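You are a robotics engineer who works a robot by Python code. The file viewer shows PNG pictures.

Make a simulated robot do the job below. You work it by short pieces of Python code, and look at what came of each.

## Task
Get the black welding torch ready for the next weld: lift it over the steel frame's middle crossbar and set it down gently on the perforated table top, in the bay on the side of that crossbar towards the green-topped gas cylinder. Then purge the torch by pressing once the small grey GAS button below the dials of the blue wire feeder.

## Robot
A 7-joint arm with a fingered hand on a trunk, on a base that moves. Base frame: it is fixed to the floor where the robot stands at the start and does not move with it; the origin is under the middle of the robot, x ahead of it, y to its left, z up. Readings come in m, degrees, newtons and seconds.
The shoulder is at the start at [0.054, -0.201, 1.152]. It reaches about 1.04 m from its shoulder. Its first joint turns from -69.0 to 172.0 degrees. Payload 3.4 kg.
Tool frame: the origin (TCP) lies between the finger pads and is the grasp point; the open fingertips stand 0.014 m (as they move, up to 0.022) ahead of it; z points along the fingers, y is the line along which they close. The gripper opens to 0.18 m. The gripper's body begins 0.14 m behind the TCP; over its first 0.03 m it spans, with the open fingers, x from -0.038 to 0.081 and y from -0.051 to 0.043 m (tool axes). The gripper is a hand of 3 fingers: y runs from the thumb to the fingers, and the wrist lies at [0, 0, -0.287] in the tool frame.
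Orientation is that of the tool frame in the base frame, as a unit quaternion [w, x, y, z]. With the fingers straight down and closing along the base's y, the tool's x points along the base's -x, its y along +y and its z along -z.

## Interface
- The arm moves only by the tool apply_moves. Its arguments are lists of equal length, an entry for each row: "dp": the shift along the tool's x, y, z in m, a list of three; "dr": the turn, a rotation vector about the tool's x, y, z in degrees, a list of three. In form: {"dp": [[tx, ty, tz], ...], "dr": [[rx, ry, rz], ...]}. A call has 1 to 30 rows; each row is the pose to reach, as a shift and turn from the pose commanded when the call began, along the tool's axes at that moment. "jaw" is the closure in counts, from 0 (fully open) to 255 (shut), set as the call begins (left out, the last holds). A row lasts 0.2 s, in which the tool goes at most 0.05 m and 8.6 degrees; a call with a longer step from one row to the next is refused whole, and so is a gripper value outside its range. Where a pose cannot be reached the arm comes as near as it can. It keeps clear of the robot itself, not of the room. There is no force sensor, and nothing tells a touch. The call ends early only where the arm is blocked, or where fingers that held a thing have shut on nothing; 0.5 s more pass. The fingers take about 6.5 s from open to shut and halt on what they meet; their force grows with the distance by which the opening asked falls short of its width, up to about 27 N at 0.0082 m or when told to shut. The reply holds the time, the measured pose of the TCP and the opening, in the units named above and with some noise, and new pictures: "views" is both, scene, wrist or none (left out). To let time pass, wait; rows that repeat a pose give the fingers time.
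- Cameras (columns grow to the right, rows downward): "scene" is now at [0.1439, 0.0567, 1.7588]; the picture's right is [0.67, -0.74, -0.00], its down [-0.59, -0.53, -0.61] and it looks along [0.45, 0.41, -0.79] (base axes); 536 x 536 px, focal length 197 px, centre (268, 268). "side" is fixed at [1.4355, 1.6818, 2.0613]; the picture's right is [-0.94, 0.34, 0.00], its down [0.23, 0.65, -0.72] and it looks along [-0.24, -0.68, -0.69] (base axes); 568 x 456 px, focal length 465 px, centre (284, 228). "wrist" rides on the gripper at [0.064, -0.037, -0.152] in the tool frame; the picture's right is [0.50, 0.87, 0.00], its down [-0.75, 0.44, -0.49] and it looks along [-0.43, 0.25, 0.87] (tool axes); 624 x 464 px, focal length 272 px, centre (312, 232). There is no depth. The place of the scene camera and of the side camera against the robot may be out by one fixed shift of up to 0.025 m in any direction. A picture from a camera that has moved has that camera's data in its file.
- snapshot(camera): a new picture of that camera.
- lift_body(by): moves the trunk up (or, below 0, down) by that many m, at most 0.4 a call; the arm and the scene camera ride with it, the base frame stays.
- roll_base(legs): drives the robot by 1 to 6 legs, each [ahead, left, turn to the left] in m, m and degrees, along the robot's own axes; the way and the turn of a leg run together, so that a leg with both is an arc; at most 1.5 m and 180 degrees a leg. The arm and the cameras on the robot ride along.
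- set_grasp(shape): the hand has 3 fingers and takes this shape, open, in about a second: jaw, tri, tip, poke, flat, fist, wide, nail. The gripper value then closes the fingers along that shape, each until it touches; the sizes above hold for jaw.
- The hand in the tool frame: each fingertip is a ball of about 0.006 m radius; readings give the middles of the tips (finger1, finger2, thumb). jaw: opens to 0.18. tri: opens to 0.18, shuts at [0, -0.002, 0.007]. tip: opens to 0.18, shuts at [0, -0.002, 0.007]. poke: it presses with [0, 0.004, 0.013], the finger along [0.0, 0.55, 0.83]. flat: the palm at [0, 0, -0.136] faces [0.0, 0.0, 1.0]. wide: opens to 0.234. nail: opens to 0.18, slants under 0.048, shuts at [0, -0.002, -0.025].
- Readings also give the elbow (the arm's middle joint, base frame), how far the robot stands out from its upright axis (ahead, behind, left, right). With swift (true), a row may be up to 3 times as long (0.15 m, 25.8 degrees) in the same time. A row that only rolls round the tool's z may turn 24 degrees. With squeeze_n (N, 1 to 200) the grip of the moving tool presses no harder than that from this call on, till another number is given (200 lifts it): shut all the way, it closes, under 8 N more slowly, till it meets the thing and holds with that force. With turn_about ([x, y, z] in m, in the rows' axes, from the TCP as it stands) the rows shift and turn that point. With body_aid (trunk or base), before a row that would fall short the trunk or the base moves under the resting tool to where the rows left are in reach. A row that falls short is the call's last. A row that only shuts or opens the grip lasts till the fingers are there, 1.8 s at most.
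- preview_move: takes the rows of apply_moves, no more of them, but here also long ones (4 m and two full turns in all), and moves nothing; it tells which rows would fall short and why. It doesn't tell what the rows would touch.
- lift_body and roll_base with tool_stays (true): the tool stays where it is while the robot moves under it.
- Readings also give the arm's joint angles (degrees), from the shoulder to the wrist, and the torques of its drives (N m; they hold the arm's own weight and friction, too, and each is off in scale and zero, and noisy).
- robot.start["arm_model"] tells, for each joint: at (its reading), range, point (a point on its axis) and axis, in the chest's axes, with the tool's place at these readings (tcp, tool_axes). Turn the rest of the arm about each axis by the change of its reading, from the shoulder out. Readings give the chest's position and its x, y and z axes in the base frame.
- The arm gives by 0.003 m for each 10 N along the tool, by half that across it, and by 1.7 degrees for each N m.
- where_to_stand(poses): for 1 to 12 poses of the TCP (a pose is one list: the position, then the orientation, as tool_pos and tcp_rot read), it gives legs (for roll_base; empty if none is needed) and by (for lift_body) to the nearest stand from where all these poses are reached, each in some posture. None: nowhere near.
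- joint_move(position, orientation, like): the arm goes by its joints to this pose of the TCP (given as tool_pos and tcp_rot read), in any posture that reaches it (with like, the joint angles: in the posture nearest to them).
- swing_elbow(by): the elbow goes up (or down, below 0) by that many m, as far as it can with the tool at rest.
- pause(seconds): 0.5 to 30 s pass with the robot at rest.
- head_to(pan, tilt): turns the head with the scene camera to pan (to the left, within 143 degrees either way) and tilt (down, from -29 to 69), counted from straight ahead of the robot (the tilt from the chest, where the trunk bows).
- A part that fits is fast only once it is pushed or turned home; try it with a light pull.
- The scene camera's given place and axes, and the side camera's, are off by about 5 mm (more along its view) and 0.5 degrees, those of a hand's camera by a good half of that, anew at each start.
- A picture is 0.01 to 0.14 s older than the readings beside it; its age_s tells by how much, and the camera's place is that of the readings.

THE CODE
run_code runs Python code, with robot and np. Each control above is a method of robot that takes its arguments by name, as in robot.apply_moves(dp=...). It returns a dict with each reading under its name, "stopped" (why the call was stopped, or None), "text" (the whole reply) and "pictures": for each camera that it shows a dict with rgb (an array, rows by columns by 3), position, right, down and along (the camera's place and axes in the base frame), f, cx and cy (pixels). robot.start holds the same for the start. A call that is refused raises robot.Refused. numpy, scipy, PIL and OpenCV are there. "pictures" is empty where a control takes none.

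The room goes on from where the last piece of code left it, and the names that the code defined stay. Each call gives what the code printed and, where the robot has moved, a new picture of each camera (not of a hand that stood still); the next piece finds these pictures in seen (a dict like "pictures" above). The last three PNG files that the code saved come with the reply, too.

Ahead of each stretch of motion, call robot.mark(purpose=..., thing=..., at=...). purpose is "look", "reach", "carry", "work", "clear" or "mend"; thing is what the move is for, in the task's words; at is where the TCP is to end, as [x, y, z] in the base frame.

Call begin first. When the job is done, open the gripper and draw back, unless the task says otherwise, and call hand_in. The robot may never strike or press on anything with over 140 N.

Request:
begin()

```text
The code runs in /workdir/runs/start0.
t: 0.0
tool_pos: [0.4825, -0.0116, 1.2356]
tcp_rot: [-0.001, 0.0, 1.0, 0.0]
width: 0.1798
shape: jaw
fingertips: [[0.0832, 0.0469, 0.0076], [-0.0825, 0.0486, 0.0074], [-0.0003, -0.0956, 0.0075]]
joint angles: [128.5, 21.6, -71.3, 93.8, 125.1, -115.1, -4.6]
joint torques: [18.75, -0.45, 6.97, -4.91, -0.9, -0.09, -0.16]
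elbow: [0.3587, -0.3147, 1.355]
trunk travel left (down, up): [-0.26, 0.283]
robot x, y, heading: [-0.0012, -0.0022, 0.1]
stands out: [0.575, 0.256, 0.239, 0.395]
chest position: [0.0372, -0.0034, 1.1528]
chest axes: [[0.9933, 0.0003, -0.1158], [0.0, 1.0, 0.0028], [0.1158, -0.0028, 0.9933]]
head pan, tilt: [42.1, 52.6]
at 0 s; pictures: scene, wrist, side
```

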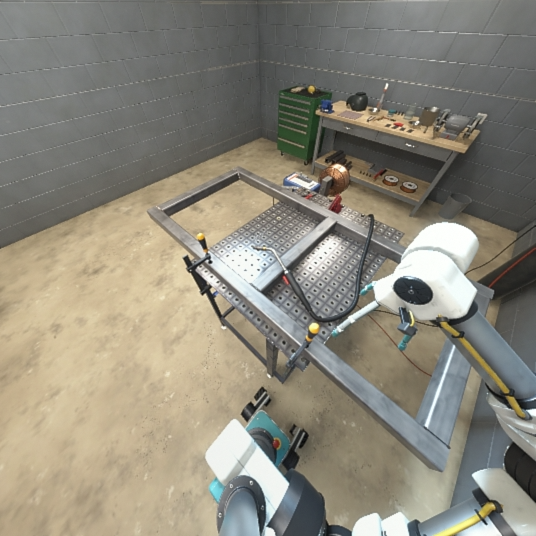

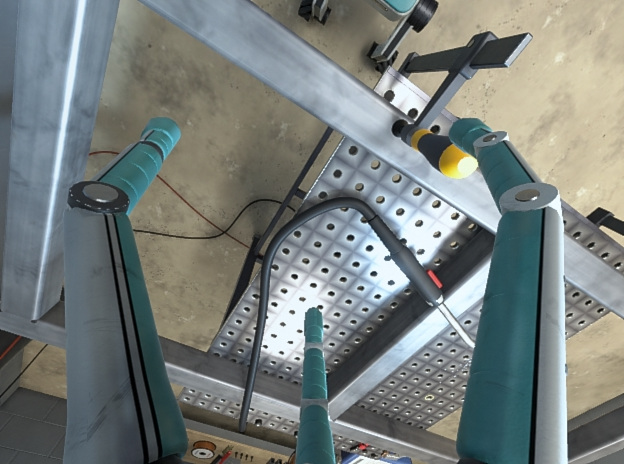

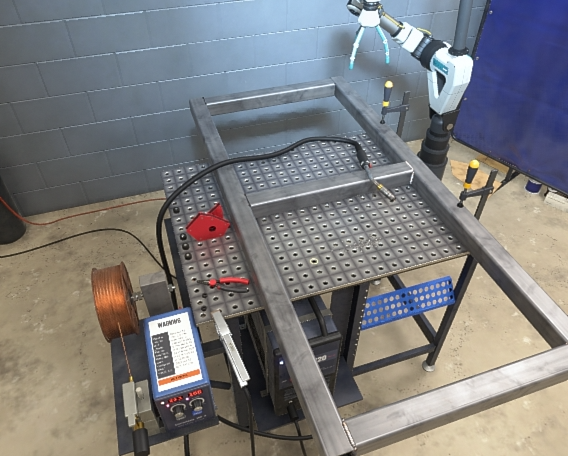

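```python
from PIL import Image
import json
s=robot.start
for k,v in s.items():
    if k!='pictures': print(k, v)
for k,p in s['pictures'].items():
    print(k,{a:b for a,b in p.items() if a!='rgb'})
    Image.fromarray(p['rgb']).resize((p['rgb'].shape[1]*3,p['rgb'].shape[0]*3),Image.LANCZOS).save(f'{k}0.png')
```

```text
stopped None
text t: 0.0
tool_pos: [0.4825, -0.0116, 1.2356]
tcp_rot: [-0.001, 0.0, 1.0, 0.0]
width: 0.1798
shape: jaw
fingertips: [[0.0832, 0.0469, 0.0076], [-0.0825, 0.0486, 0.0074], [-0.0003, -0.0956, 0.0075]]
joint angles: [128.5, 21.6, -71.3, 93.8, 125.1, -115.1, -4.6]
joint torques: [18.75, -0.45, 6.97, -4.91, -0.9, -0.09, -0.16]
elbow: [0.3587, -0.3147, 1.355]
trunk travel left (down, up): [-0.26, 0.283]
robot x, y, heading: [-0.0012, -0.0022, 0.1]
stands out: [0.575, 0.256, 0.239, 0.395]
chest position: [0.0372, -0.0034, 1.1528]
chest axes: [[0.9933, 0.0003, -0.1158], [0.0, 1.0, 0.0028], [0.1158, -0.0028, 0.9933]]
head pan, tilt: [42.1, 52.6]
t 0.0
tool_pos [0.4825, -0.0116, 1.2356]
tcp_rot [-0.001, 0.0, 1.0, 0.0]
width 0.1798
shape jaw
fingertips [[0.0832, 0.0469, 0.0076], [-0.0825, 0.0486, 0.0074], [-0.0003, -0.0956, 0.0075]]
joint angles [128.5, 21.6, -71.3, 93.8, 125.1, -115.1, -4.6]
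joint torques [18.75, -0.45, 6.97, -4.91, -0.9, -0.09, -0.16]
elbow [0.3587, -0.3147, 1.355]
trunk travel left (down, up) [-0.26, 0.283]
robot x, y, heading [-0.0012, -0.0022, 0.1]
stands out [0.575, 0.256, 0.239, 0.395]
chest position [0.0372, -0.0034, 1.1528]
chest axes [[0.9933, 0.0003, -0.1158], [0.0, 1.0, 0.0028], [0.1158, -0.0028, 0.9933]]
head pan, tilt [42.1, 52.6]
arm_model {'at': [128.51, 21.56, -71.26, 93.82, 125.13, -115.11, -4.59], 'range': [[-66.0, 170.0], [-23.0, 147.0], [-147.0, 147.0], [2.0, 144.0], [-164.0, 164.0], [-115.0, 115.0], [-172.0, 172.0]], 'point': [[0.0159, -0.1228, 0.0006], [0.0158, -0.1978, 0.0008], [0.0996, -0.24, 0.0681], [0.2973, -0.3103, 0.24], [0.3233, -0.2174, 0.3081], [0.3944, -0.0042, 0.4188], [0.4008, -0.0045, 0.3642]], 'axis': [[-0.0003, -1.0, 0.0028], [0.6254, -0.0024, -0.7803], [0.7255, -0.3661, 0.5827], [-0.6845, -0.2967, 0.6659], [0.0224, 0.9044, 0.426], [0.9898, -0.08, 0.1177], [0.1177, -0.0043, -0.993]], 'slides': [False, False, False, False, False, False, False], 'tcp': [0.4282, -0.0055, 0.1336], 'tool_axes': [[-0.993, 0.0, -0.1177], [0.0005, 1.0, -0.0043], [0.1177, -0.0043, -0.993]]}
scene {'position': array([0.1439, 0.0567, 1.7588]), 'right': array([ 0.6704, -0.742 , -0.0044]), 'down': array([-0.5914, -0.5307, -0.6071]), 'along': array([ 0.4482,  0.4096, -0.7946]), 'f': 197.1, 'cx': 268.0, 'cy': 268.0, 'age_s': 0.045}
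wrist {'position': array([ 0.419 , -0.0493,  1.3854]), 'right': array([-0.5007,  0.8656,  0.0024]), 'down': array([0.7545, 0.4351, 0.4913]), 'along': array([ 0.4243,  0.2478, -0.871 ]), 'f': 271.7, 'cx': 312.0, 'cy': 232.0, 'age_s': 0.032}
side {'position': array([1.4355, 1.6818, 2.0613]), 'right': array([-0.9408,  0.339 ,  0.    ]), 'down': array([ 0.2344,  0.6504, -0.7225]), 'along': array([-0.2449, -0.6797, -0.6913]), 'f': 465.0, 'cx': 284.0, 'cy': 228.0, 'age_s': 0.03}
at 0 s; pictures: scene0.png, wrist0.png, side0.png
```

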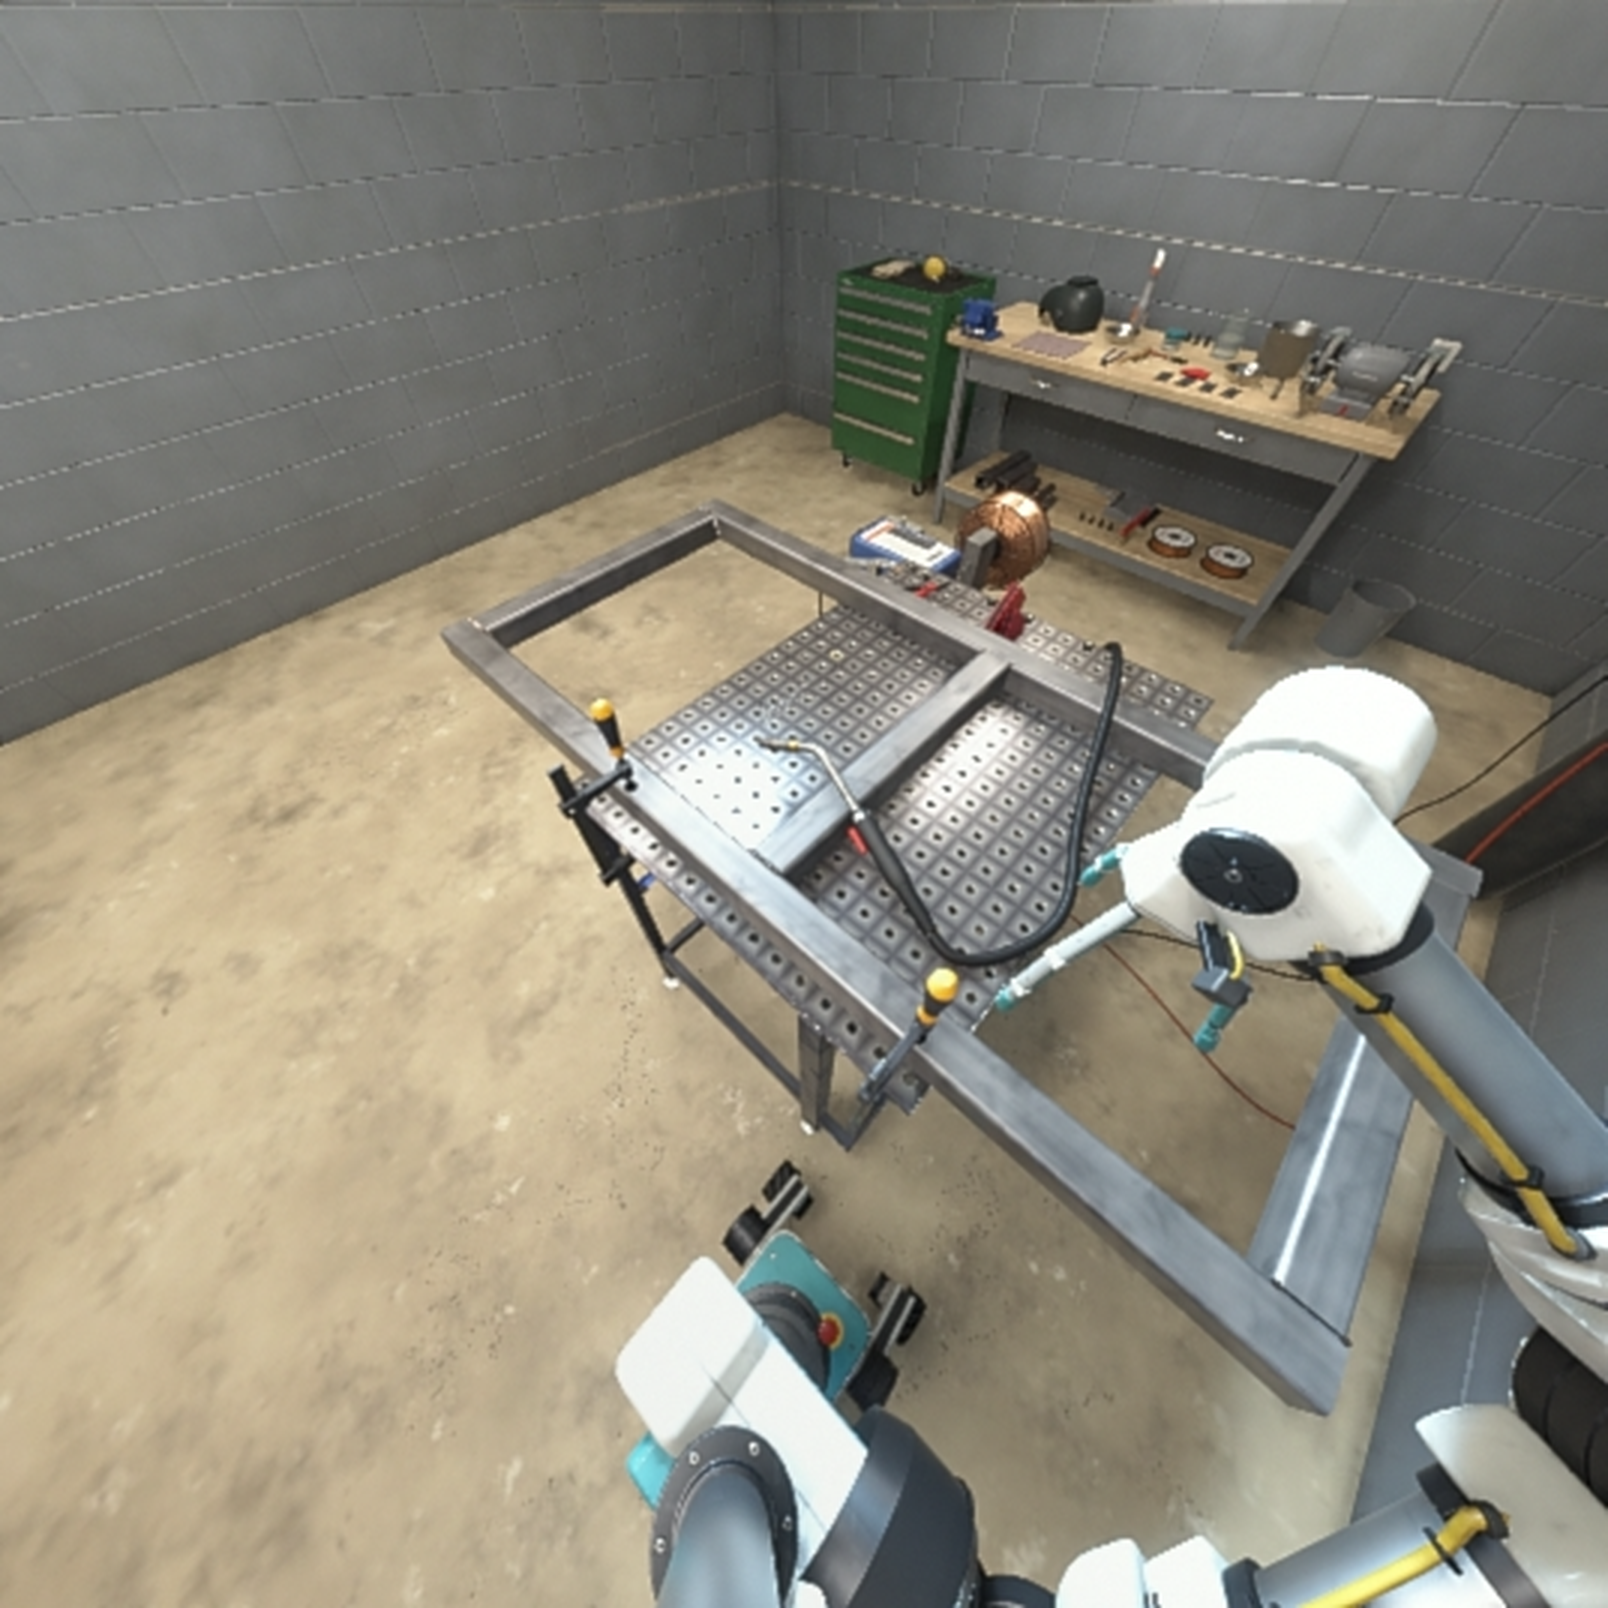

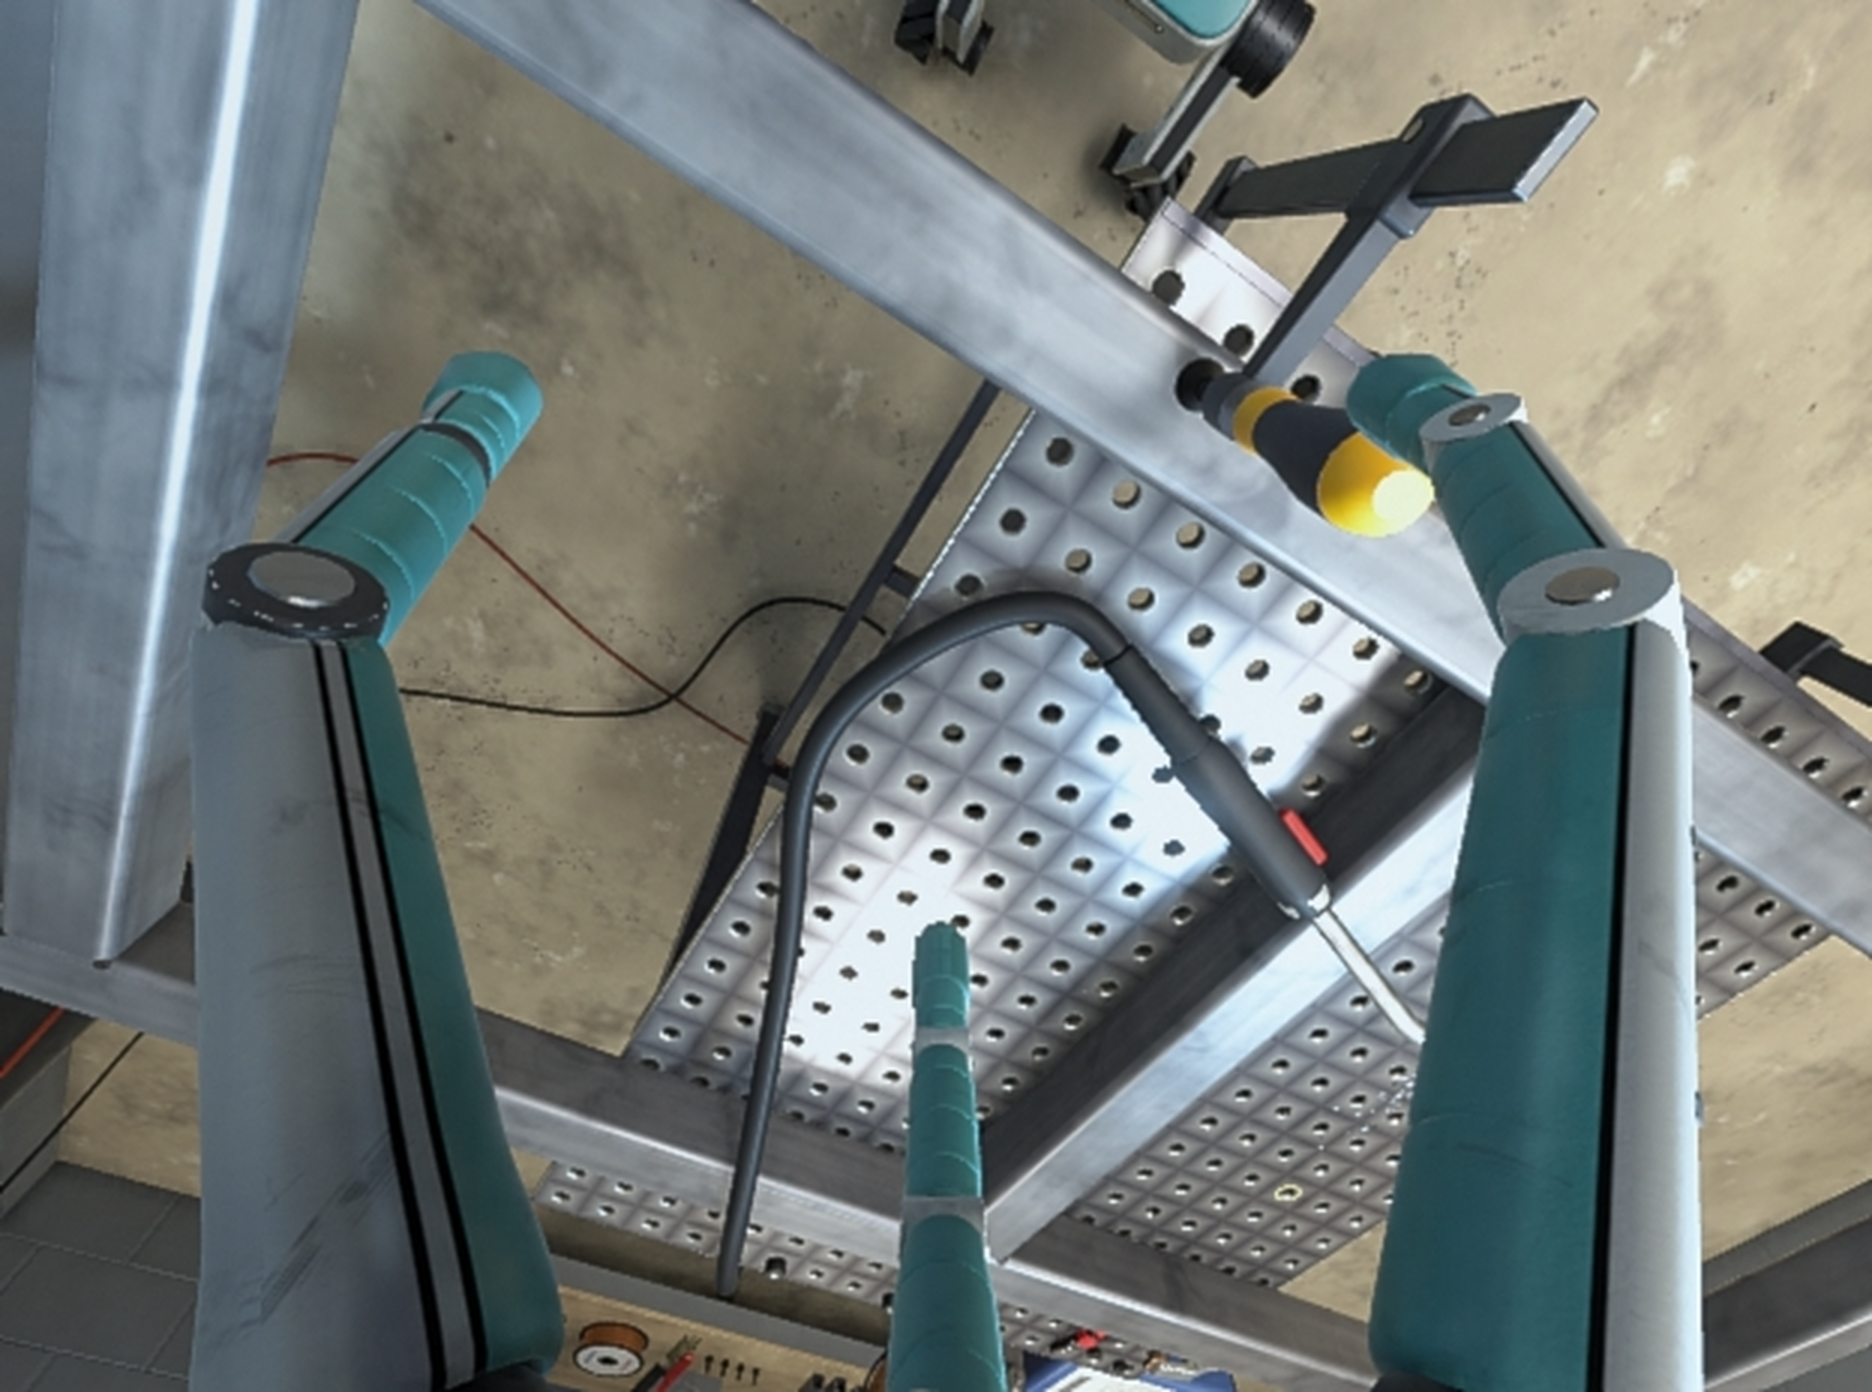

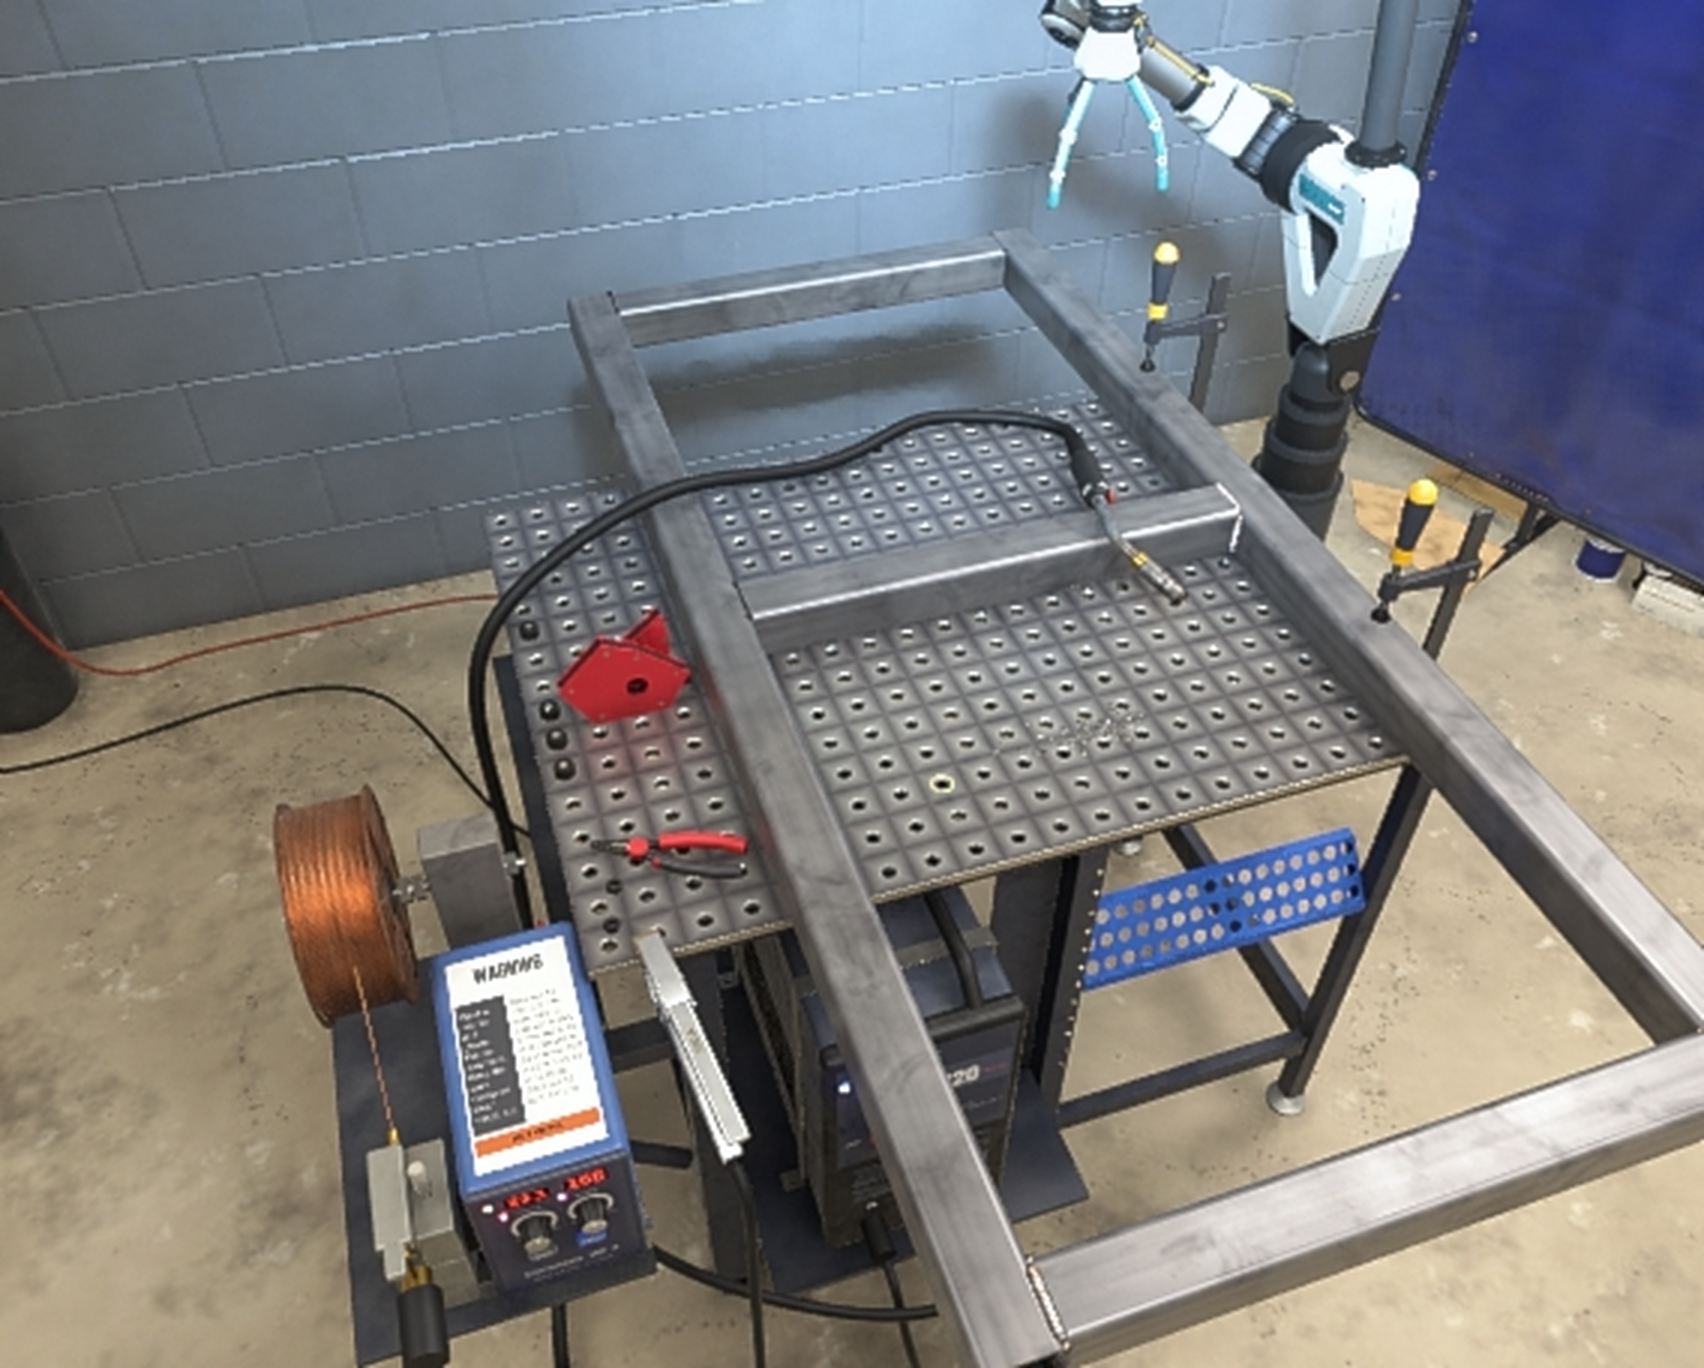

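```python
def save(p,name,k=3,box=None):
    im=Image.fromarray(p['rgb'])
    if box: im=im.crop(box)
    im.resize((im.width*k,im.height*k),Image.LANCZOS).save(name)
P0=robot.start['pictures']
robot.mark(purpose="look",thing="green-topped gas cylinder",at=[0.4825,-0.0116,1.2356])
r=robot.head_to(pan=5,tilt=30)
P1=r['pictures']['scene']
save(P1,'a.png')
print(r['text'])
```

```text
t: 1.4
tool_pos: [0.4825, -0.0114, 1.2356]
tcp_rot: [-0.001, 0.0, 1.0, 0.0]
width: 0.1798
shape: jaw
fingertips: [[0.0832, 0.0469, 0.0076], [-0.0825, 0.0486, 0.0074], [-0.0003, -0.0956, 0.0075]]
joint angles: [128.5, 21.5, -71.2, 93.8, 125.2, -115.1, -4.6]
joint torques: [18.67, -0.76, 7.13, -4.84, -0.86, -0.05, -0.16]
elbow: [0.3587, -0.3147, 1.355]
trunk travel left (down, up): [-0.26, 0.283]
robot x, y, heading: [-0.0012, -0.0022, 0.1]
stands out: [0.575, 0.256, 0.239, 0.395]
chest position: [0.0372, -0.0034, 1.1528]
chest axes: [[0.9933, 0.0003, -0.1158], [0.0, 1.0, 0.0028], [0.1158, -0.0028, 0.9933]]
head pan, tilt: [5.1, 30.0]
at 1 s; pictures: scene, wrist, side, a.png
```

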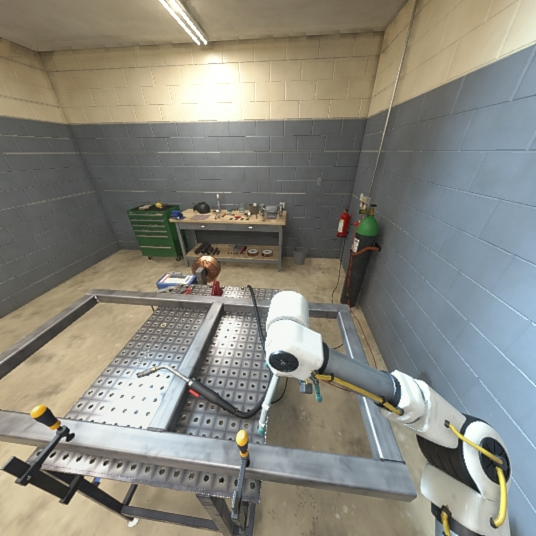

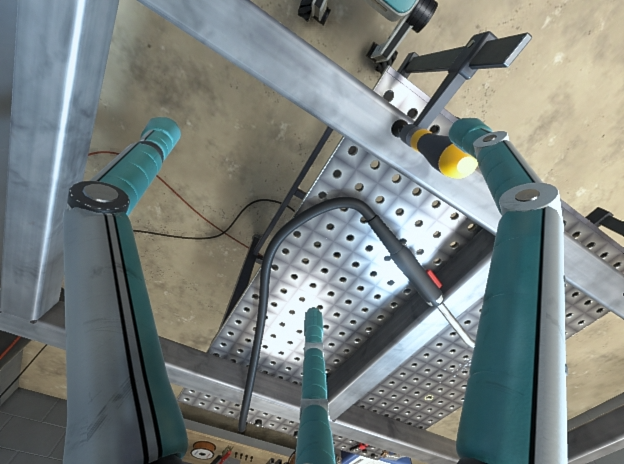

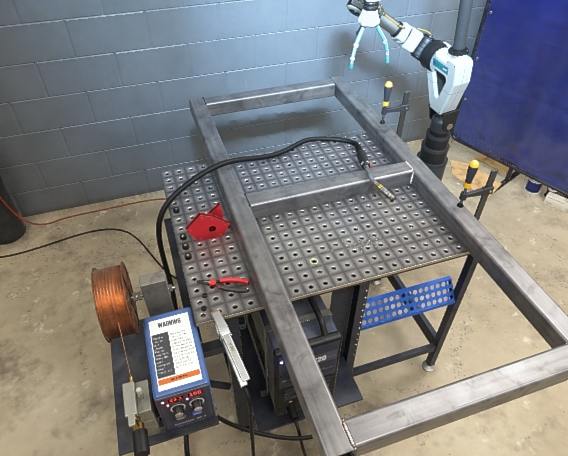

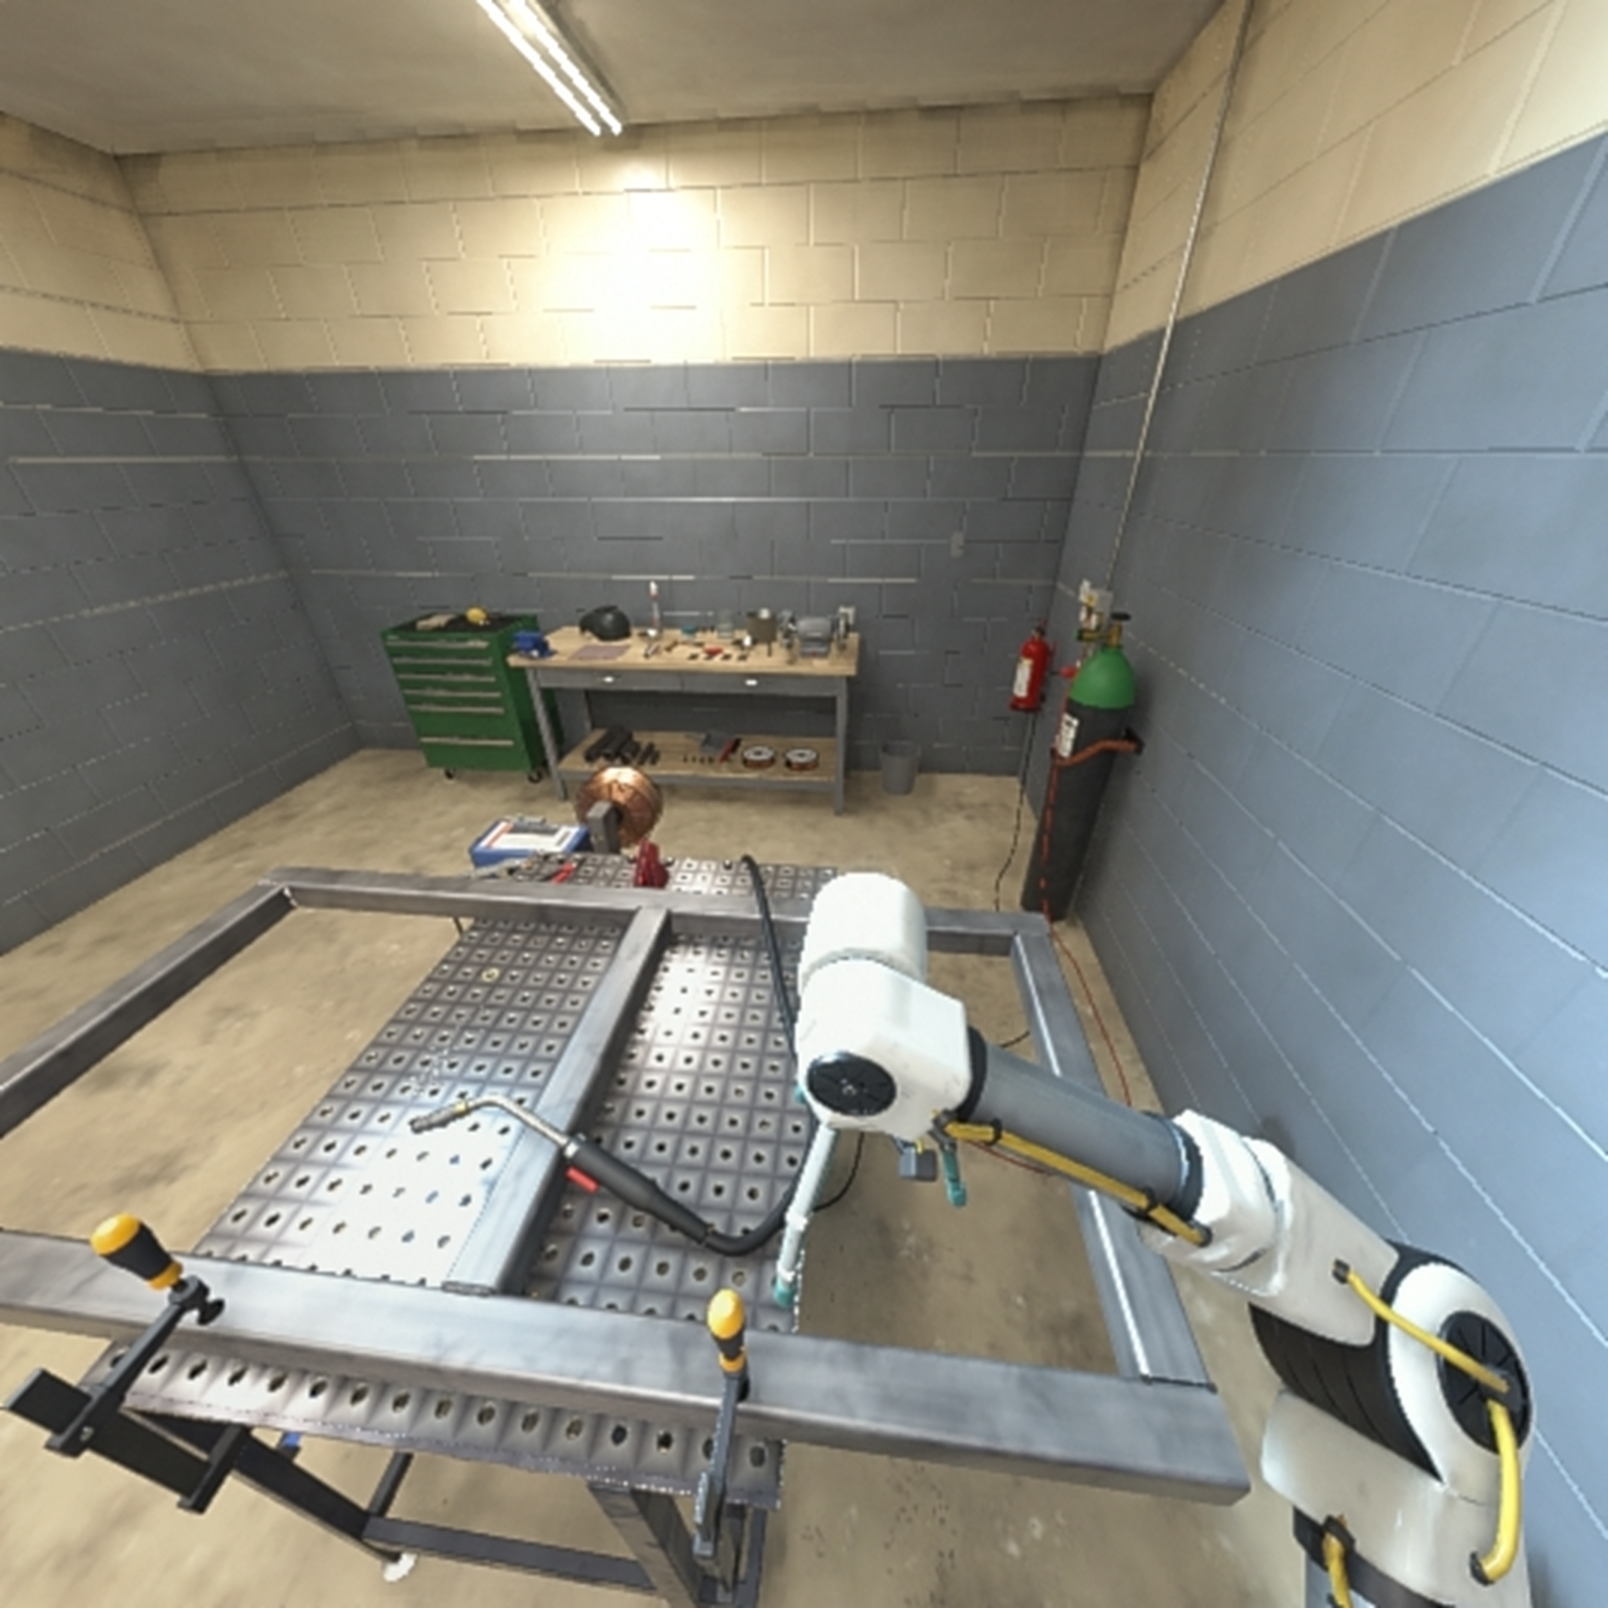

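```python
def ray(p,u,v):
    d=np.array(p['along'])+np.array(p['right'])*(u-p['cx'])/p['f']+np.array(p['down'])*(v-p['cy'])/p['f']
    return np.array(p['position']),d/np.linalg.norm(d)
def tri(obs):
    A=np.zeros((3,3));b=np.zeros(3)
    for p,u,v in obs:
        o,d=ray(p,u,v);M=np.eye(3)-np.outer(d,d);A+=M;b+=M@o
    X=np.linalg.solve(A,b)
    res=[np.linalg.norm(np.cross(X-ray(p,u,v)[0],ray(p,u,v)[1])) for p,u,v in obs]
    return X.round(4),np.round(res,4)
def onz(p,u,v,z):
    o,d=ray(p,u,v);return (o+d*(z-o[2])/d[2]).round(4)
def proj(p,X):
    d=np.array(X)-p['position'];z=d@p['along']
    return np.array([p['cx']+p['f']*(d@p['right'])/z,p['cy']+p['f']*(d@p['down'])/z])
from PIL import ImageDraw
def crop(p,box,name,k=8,pts=[],grid=10):
    im=Image.fromarray(p['rgb']).crop(box); im=im.resize((im.width*k,im.height*k),Image.BICUBIC)
    d=ImageDraw.Draw(im)
    for u in range((box[0]//grid+1)*grid,box[2],grid):
        d.line([((u-box[0])*k,0),((u-box[0])*k,8)],fill='yellow');d.text(((u-box[0])*k+2,8),str(u),fill='yellow')
    for v in range((box[1]//grid+1)*grid,box[3],grid):
        d.line([(0,(v-box[1])*k),(8,(v-box[1])*k)],fill='yellow');d.text((10,(v-box[1])*k-4),str(v),fill='yellow')
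    for X in pts:
        u,v=proj(p,X);x=(u-box[0])*k;y=(v-box[1])*k
        d.ellipse([x-3,y-3,x+3,y+3],outline='lime')
    im.save(name)
S0,W0,D0=P0['scene'],P0['wrist'],P0['side']
crop(P1,(125,345,285,440),'a.png',10)
crop(W0,(330,180,490,360),'b.png',8)
crop(D0,(320,120,430,220),'c.png',12)
```

```text
at 1 s; pictures: a.png, b.png, c.png
```

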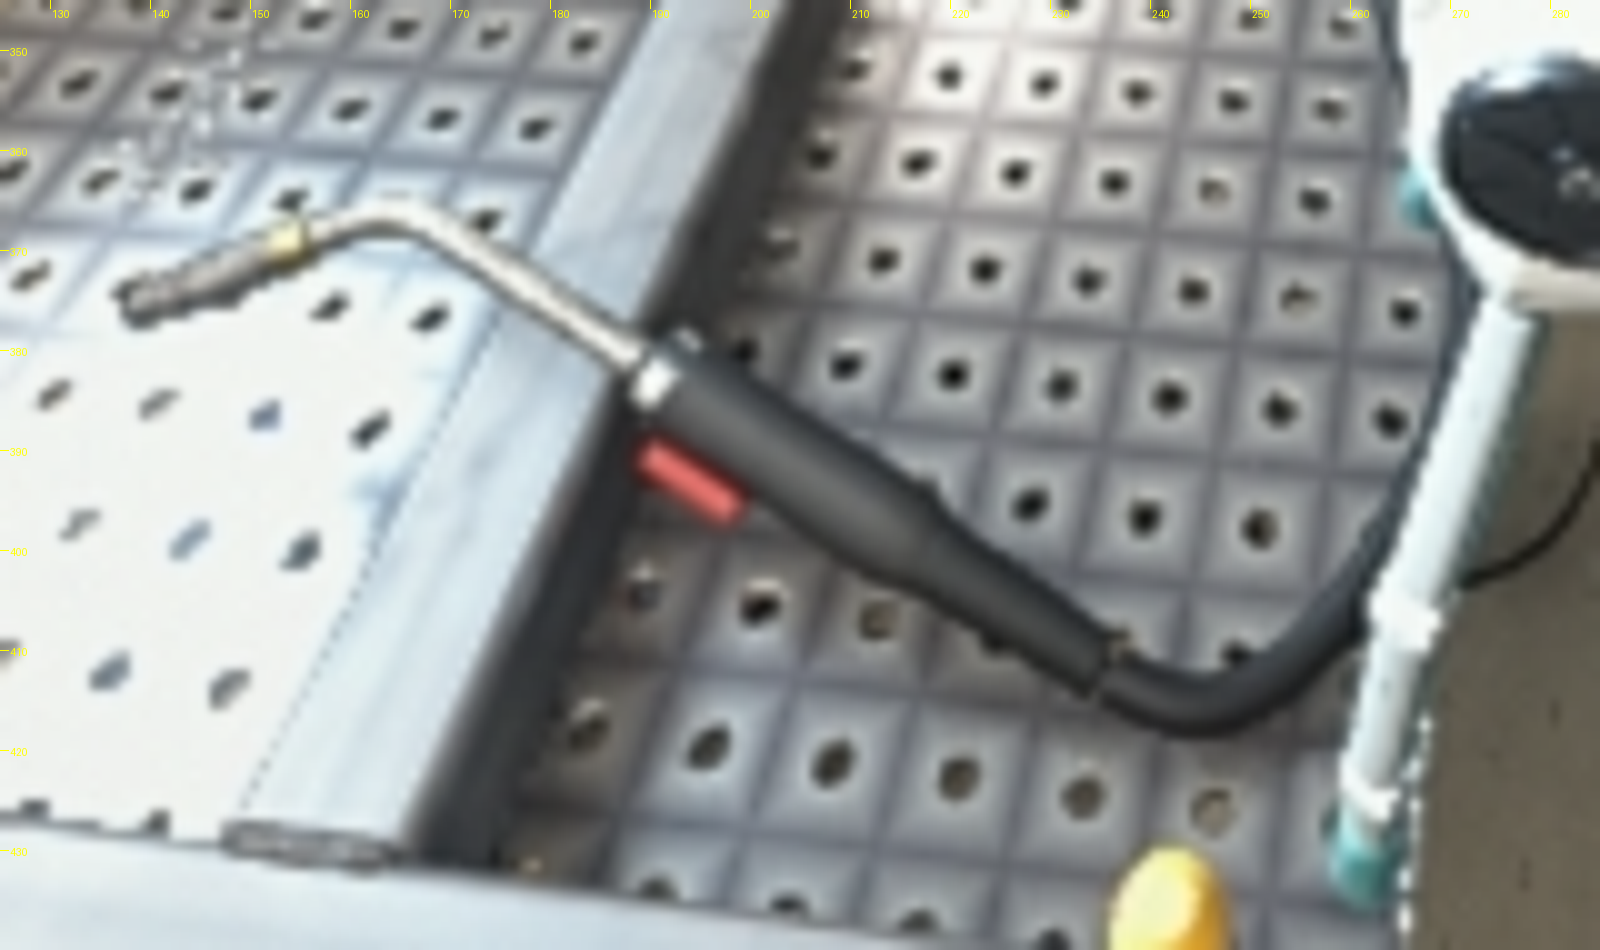

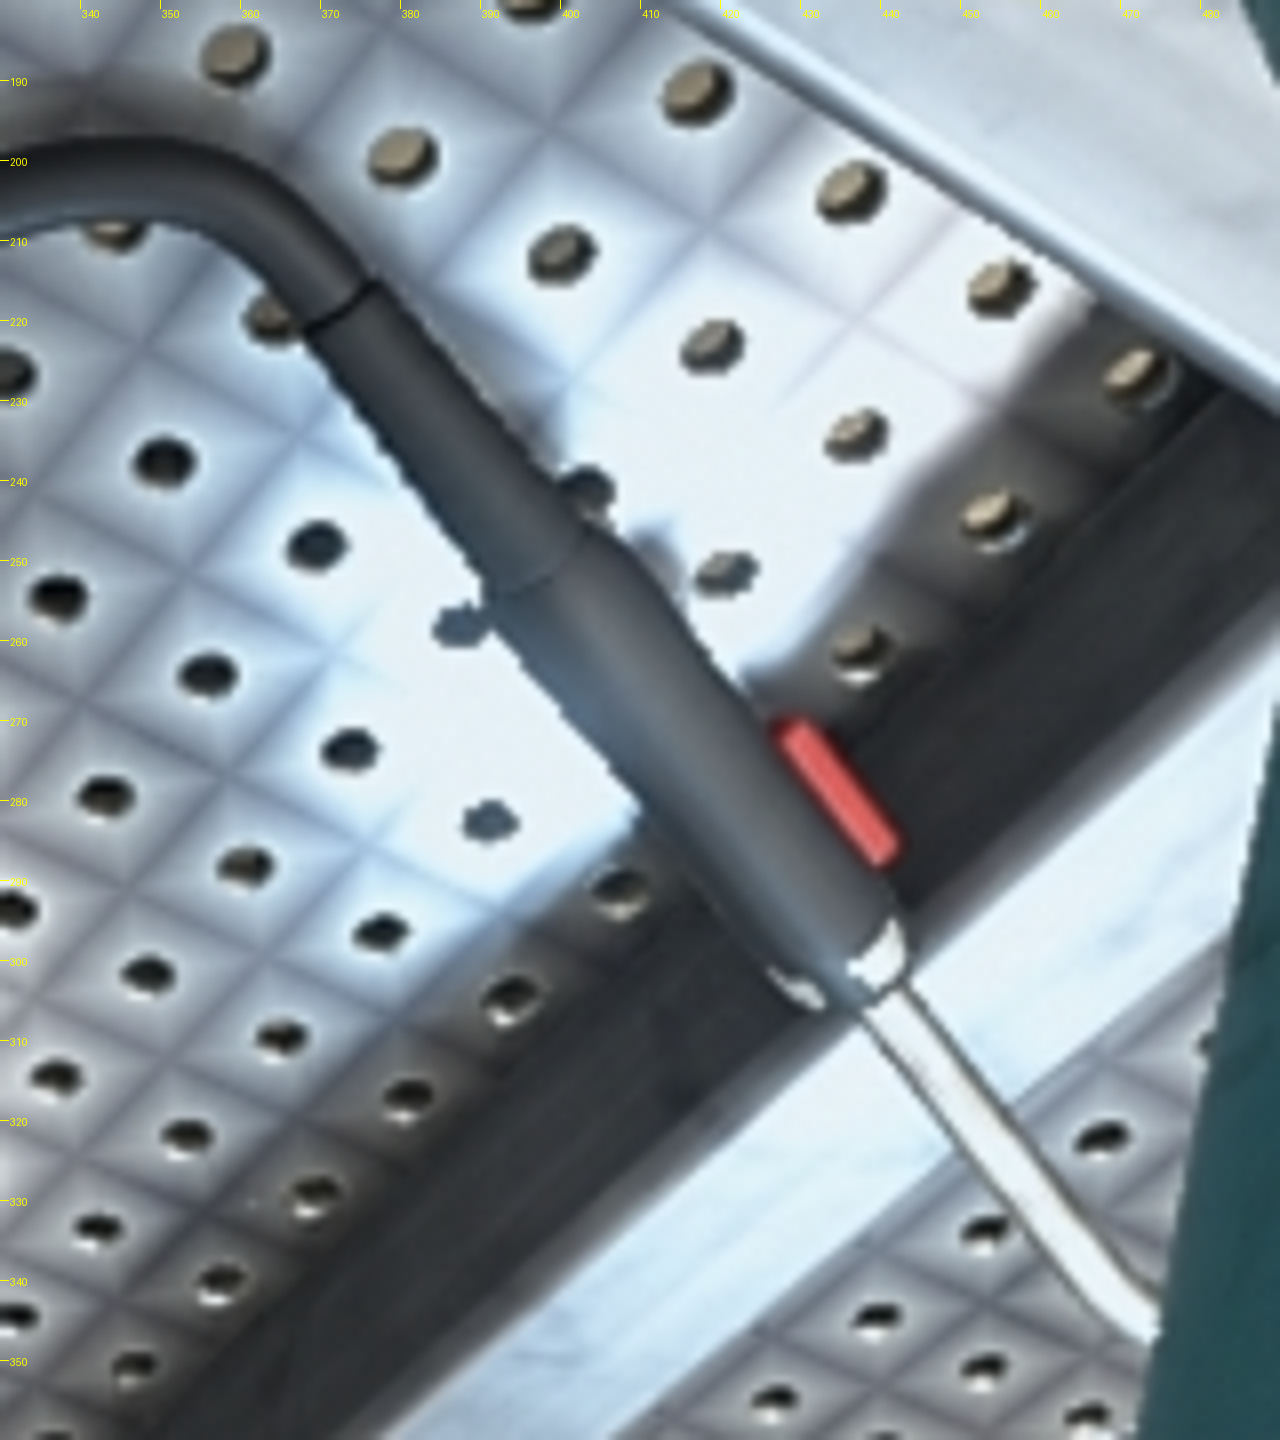

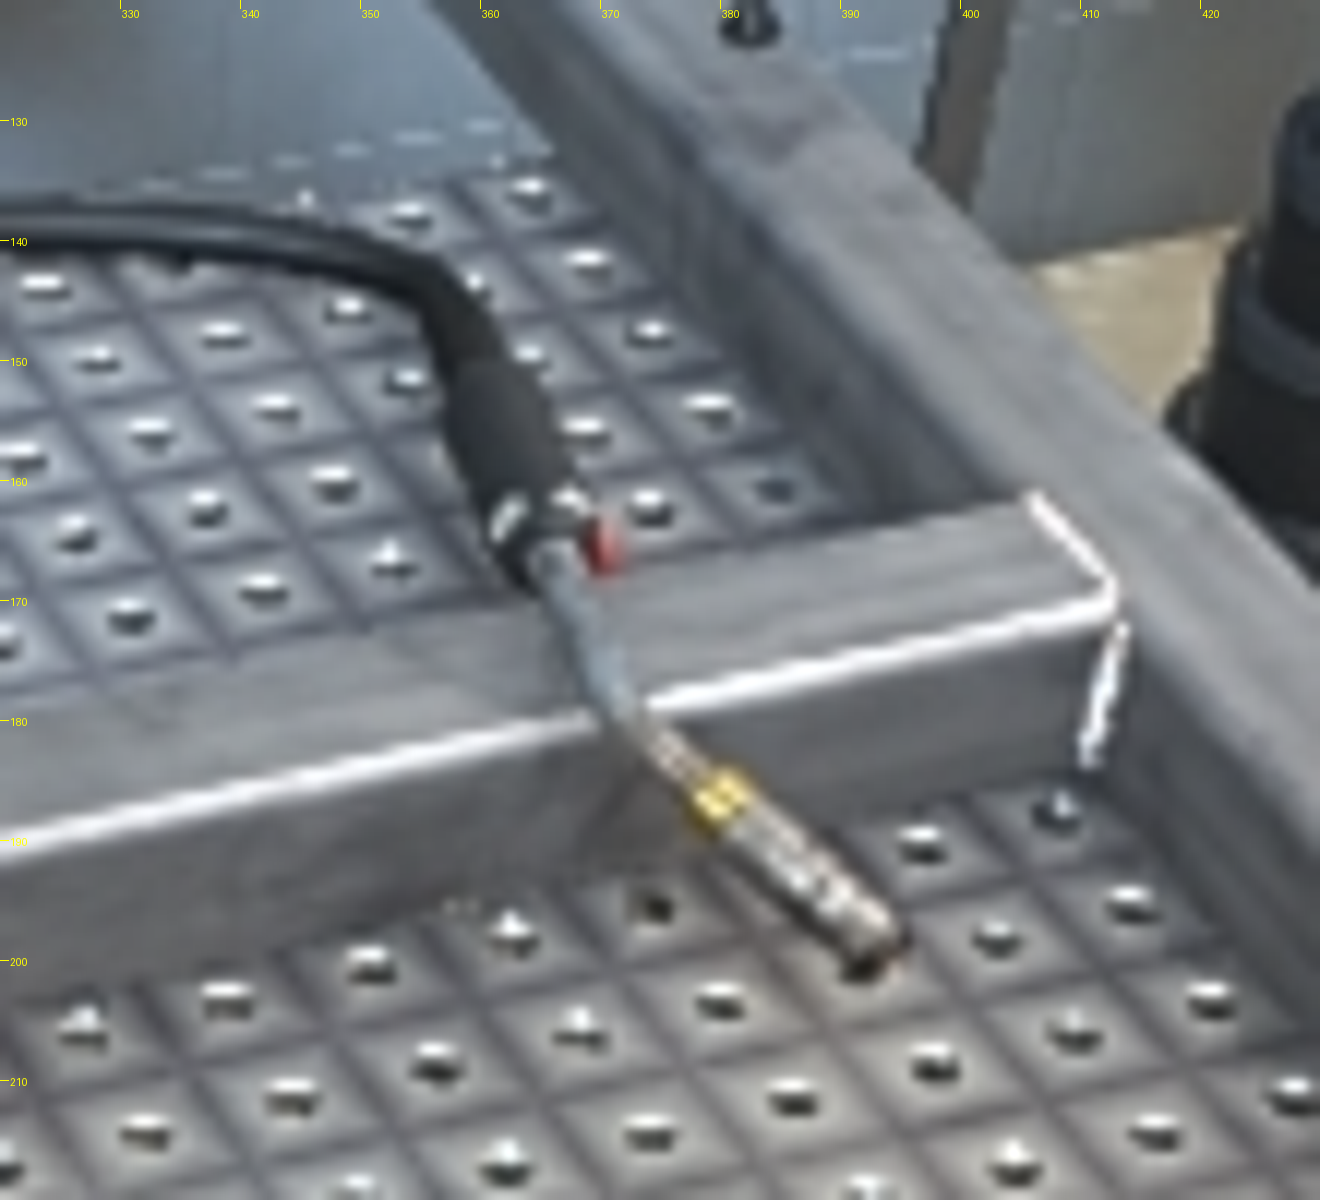

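```python
from scipy.spatial.transform import Rotation as R
def Rq(q): return R.from_quat([q[1],q[2],q[3],q[0]])
pts={
'trig':[(P1,194.2,393.2),(W0,434.5,279),(S0,286,280)],
'collar':[(P1,191,382.5),(W0,438,302),(D0,365.5,165.5)],
'hose0':[(P1,235.3,411.5),(W0,372.5,218.5)],
'ring':[(P1,153.8,369.3),(D0,380,186.5),(S0,793/3,746/3)],
'tip':[(P1,138,375.5),(D0,393.5,199.5)],
'bend':[(P1,164.5,366),(D0,371.5,179)],
'knob':[(P1,727/3,1312/3),(W0,1385/3,488/3),(D0,1166/3,254/3),(S0,941/3,985/3)],
'knob2':[(P1,118/3,1236/3),(D0,1423/3,494/3),(S0,601/3,711/3)],
'weldL':[(P1,147.5,429),(D0,413,169)],
'weldR':[(P1,164.5,430.8),(D0,406,161.5)],
'yhole':[(P1,490/3,974/3),(W0,1288/3,1192/3),(D0,941/3,784/3),(S0,835/3,654/3)],
'tabcornerNR':[(P1,778/3,1505/3),(W0,1170/3,197/3),(S0,910/3,1112/3)],
'tabcornerFR':[(P1,835/3,868/3),(W0,530/3,1203/3),(S0,1213/3,697/3),(D0,483/3,498/3)],
'frameNR':[(P1,1250/3,1490/3),(D0,1027/3,228/3)],
'frameFR':[(P1,1047/3,913/3),(D0,568/3,298/3)],
'frameFLin':[(P1,290/3,888/3),(D0,1030/3,1262/3)],
}
for k,o in pts.items(): print(k,*tri(o))
T=np.array(s['tool_pos']);Rt=Rq(s['tcp_rot'])
tips=[T+Rt.apply(f) for f in s['fingertips']]
for t in tips: print(t,[proj(p,t).round(1) for p in (S0,P1,D0,W0)])
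crop(D0,(330,20,410,90),'a.png',12,tips)
crop(P1,(240,340,340,450),'b.png',10,tips)
crop(S0,(320,270,430,370),'c.png',10,tips)
```

```text
trig [0.6078 0.3575 0.9387] [0.0037 0.0014 0.0044]
collar [0.6303 0.376  0.9695] [0.0042 0.0045 0.0077]
hose0 [0.565  0.1718 0.9143] [0.0011 0.0011]
ring [0.6559 0.5471 0.9971] [0.0037 0.0018 0.0022]
tip [0.6334 0.6092 0.9784] [0.0032 0.0032]
bend [0.6698 0.5033 1.0039] [0.0028 0.0028]
knob [0.4065 0.1018 1.1437] [0.0069 0.0024 0.0089 0.0028]
knob2 [0.4157 0.7088 1.1455] [0.0052 0.0024 0.0037]
weldL [0.4606 0.4591 0.966 ] [0.0041 0.0041]
weldR [0.4597 0.4001 0.9626] [0.0069 0.0069]
yhole [0.9907 0.7235 0.8983] [0.0037 0.0105 0.0062 0.0094]
tabcornerNR [0.345  0.0509 0.8936] [0.0026 0.0042 0.0062]
tabcornerFR [1.3847 0.0364 0.9159] [0.0039 0.0147 0.0119 0.0023]
frameNR [ 0.375  -0.3879  0.9605] [0.0102 0.0102]
frameFR [ 1.1766 -0.405   0.9708] [0.0135 0.0135]
frameFLin [1.1424 1.2711 0.9612] [0.0054 0.0054]
[0.39928497 0.0353     1.22816642] [array([338.8, 336.2]), array([264.1, 430.7]), array([383.4,  58.2]), array([462.3, 131.5])]
[0.56498504 0.037      1.22803501] [array([365.9, 295.4]), array([269.3, 366. ]), array([347.7,  64.2]), array([313.5, 318.8])]
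[ 0.482785   -0.1072      1.22809942] [array([404.7, 349.2]), array([320.1, 398.8]), array([350.5,  47.8]), array([162.4, 133.4])]
at 1 s; pictures: a.png, b.png, c.png
```

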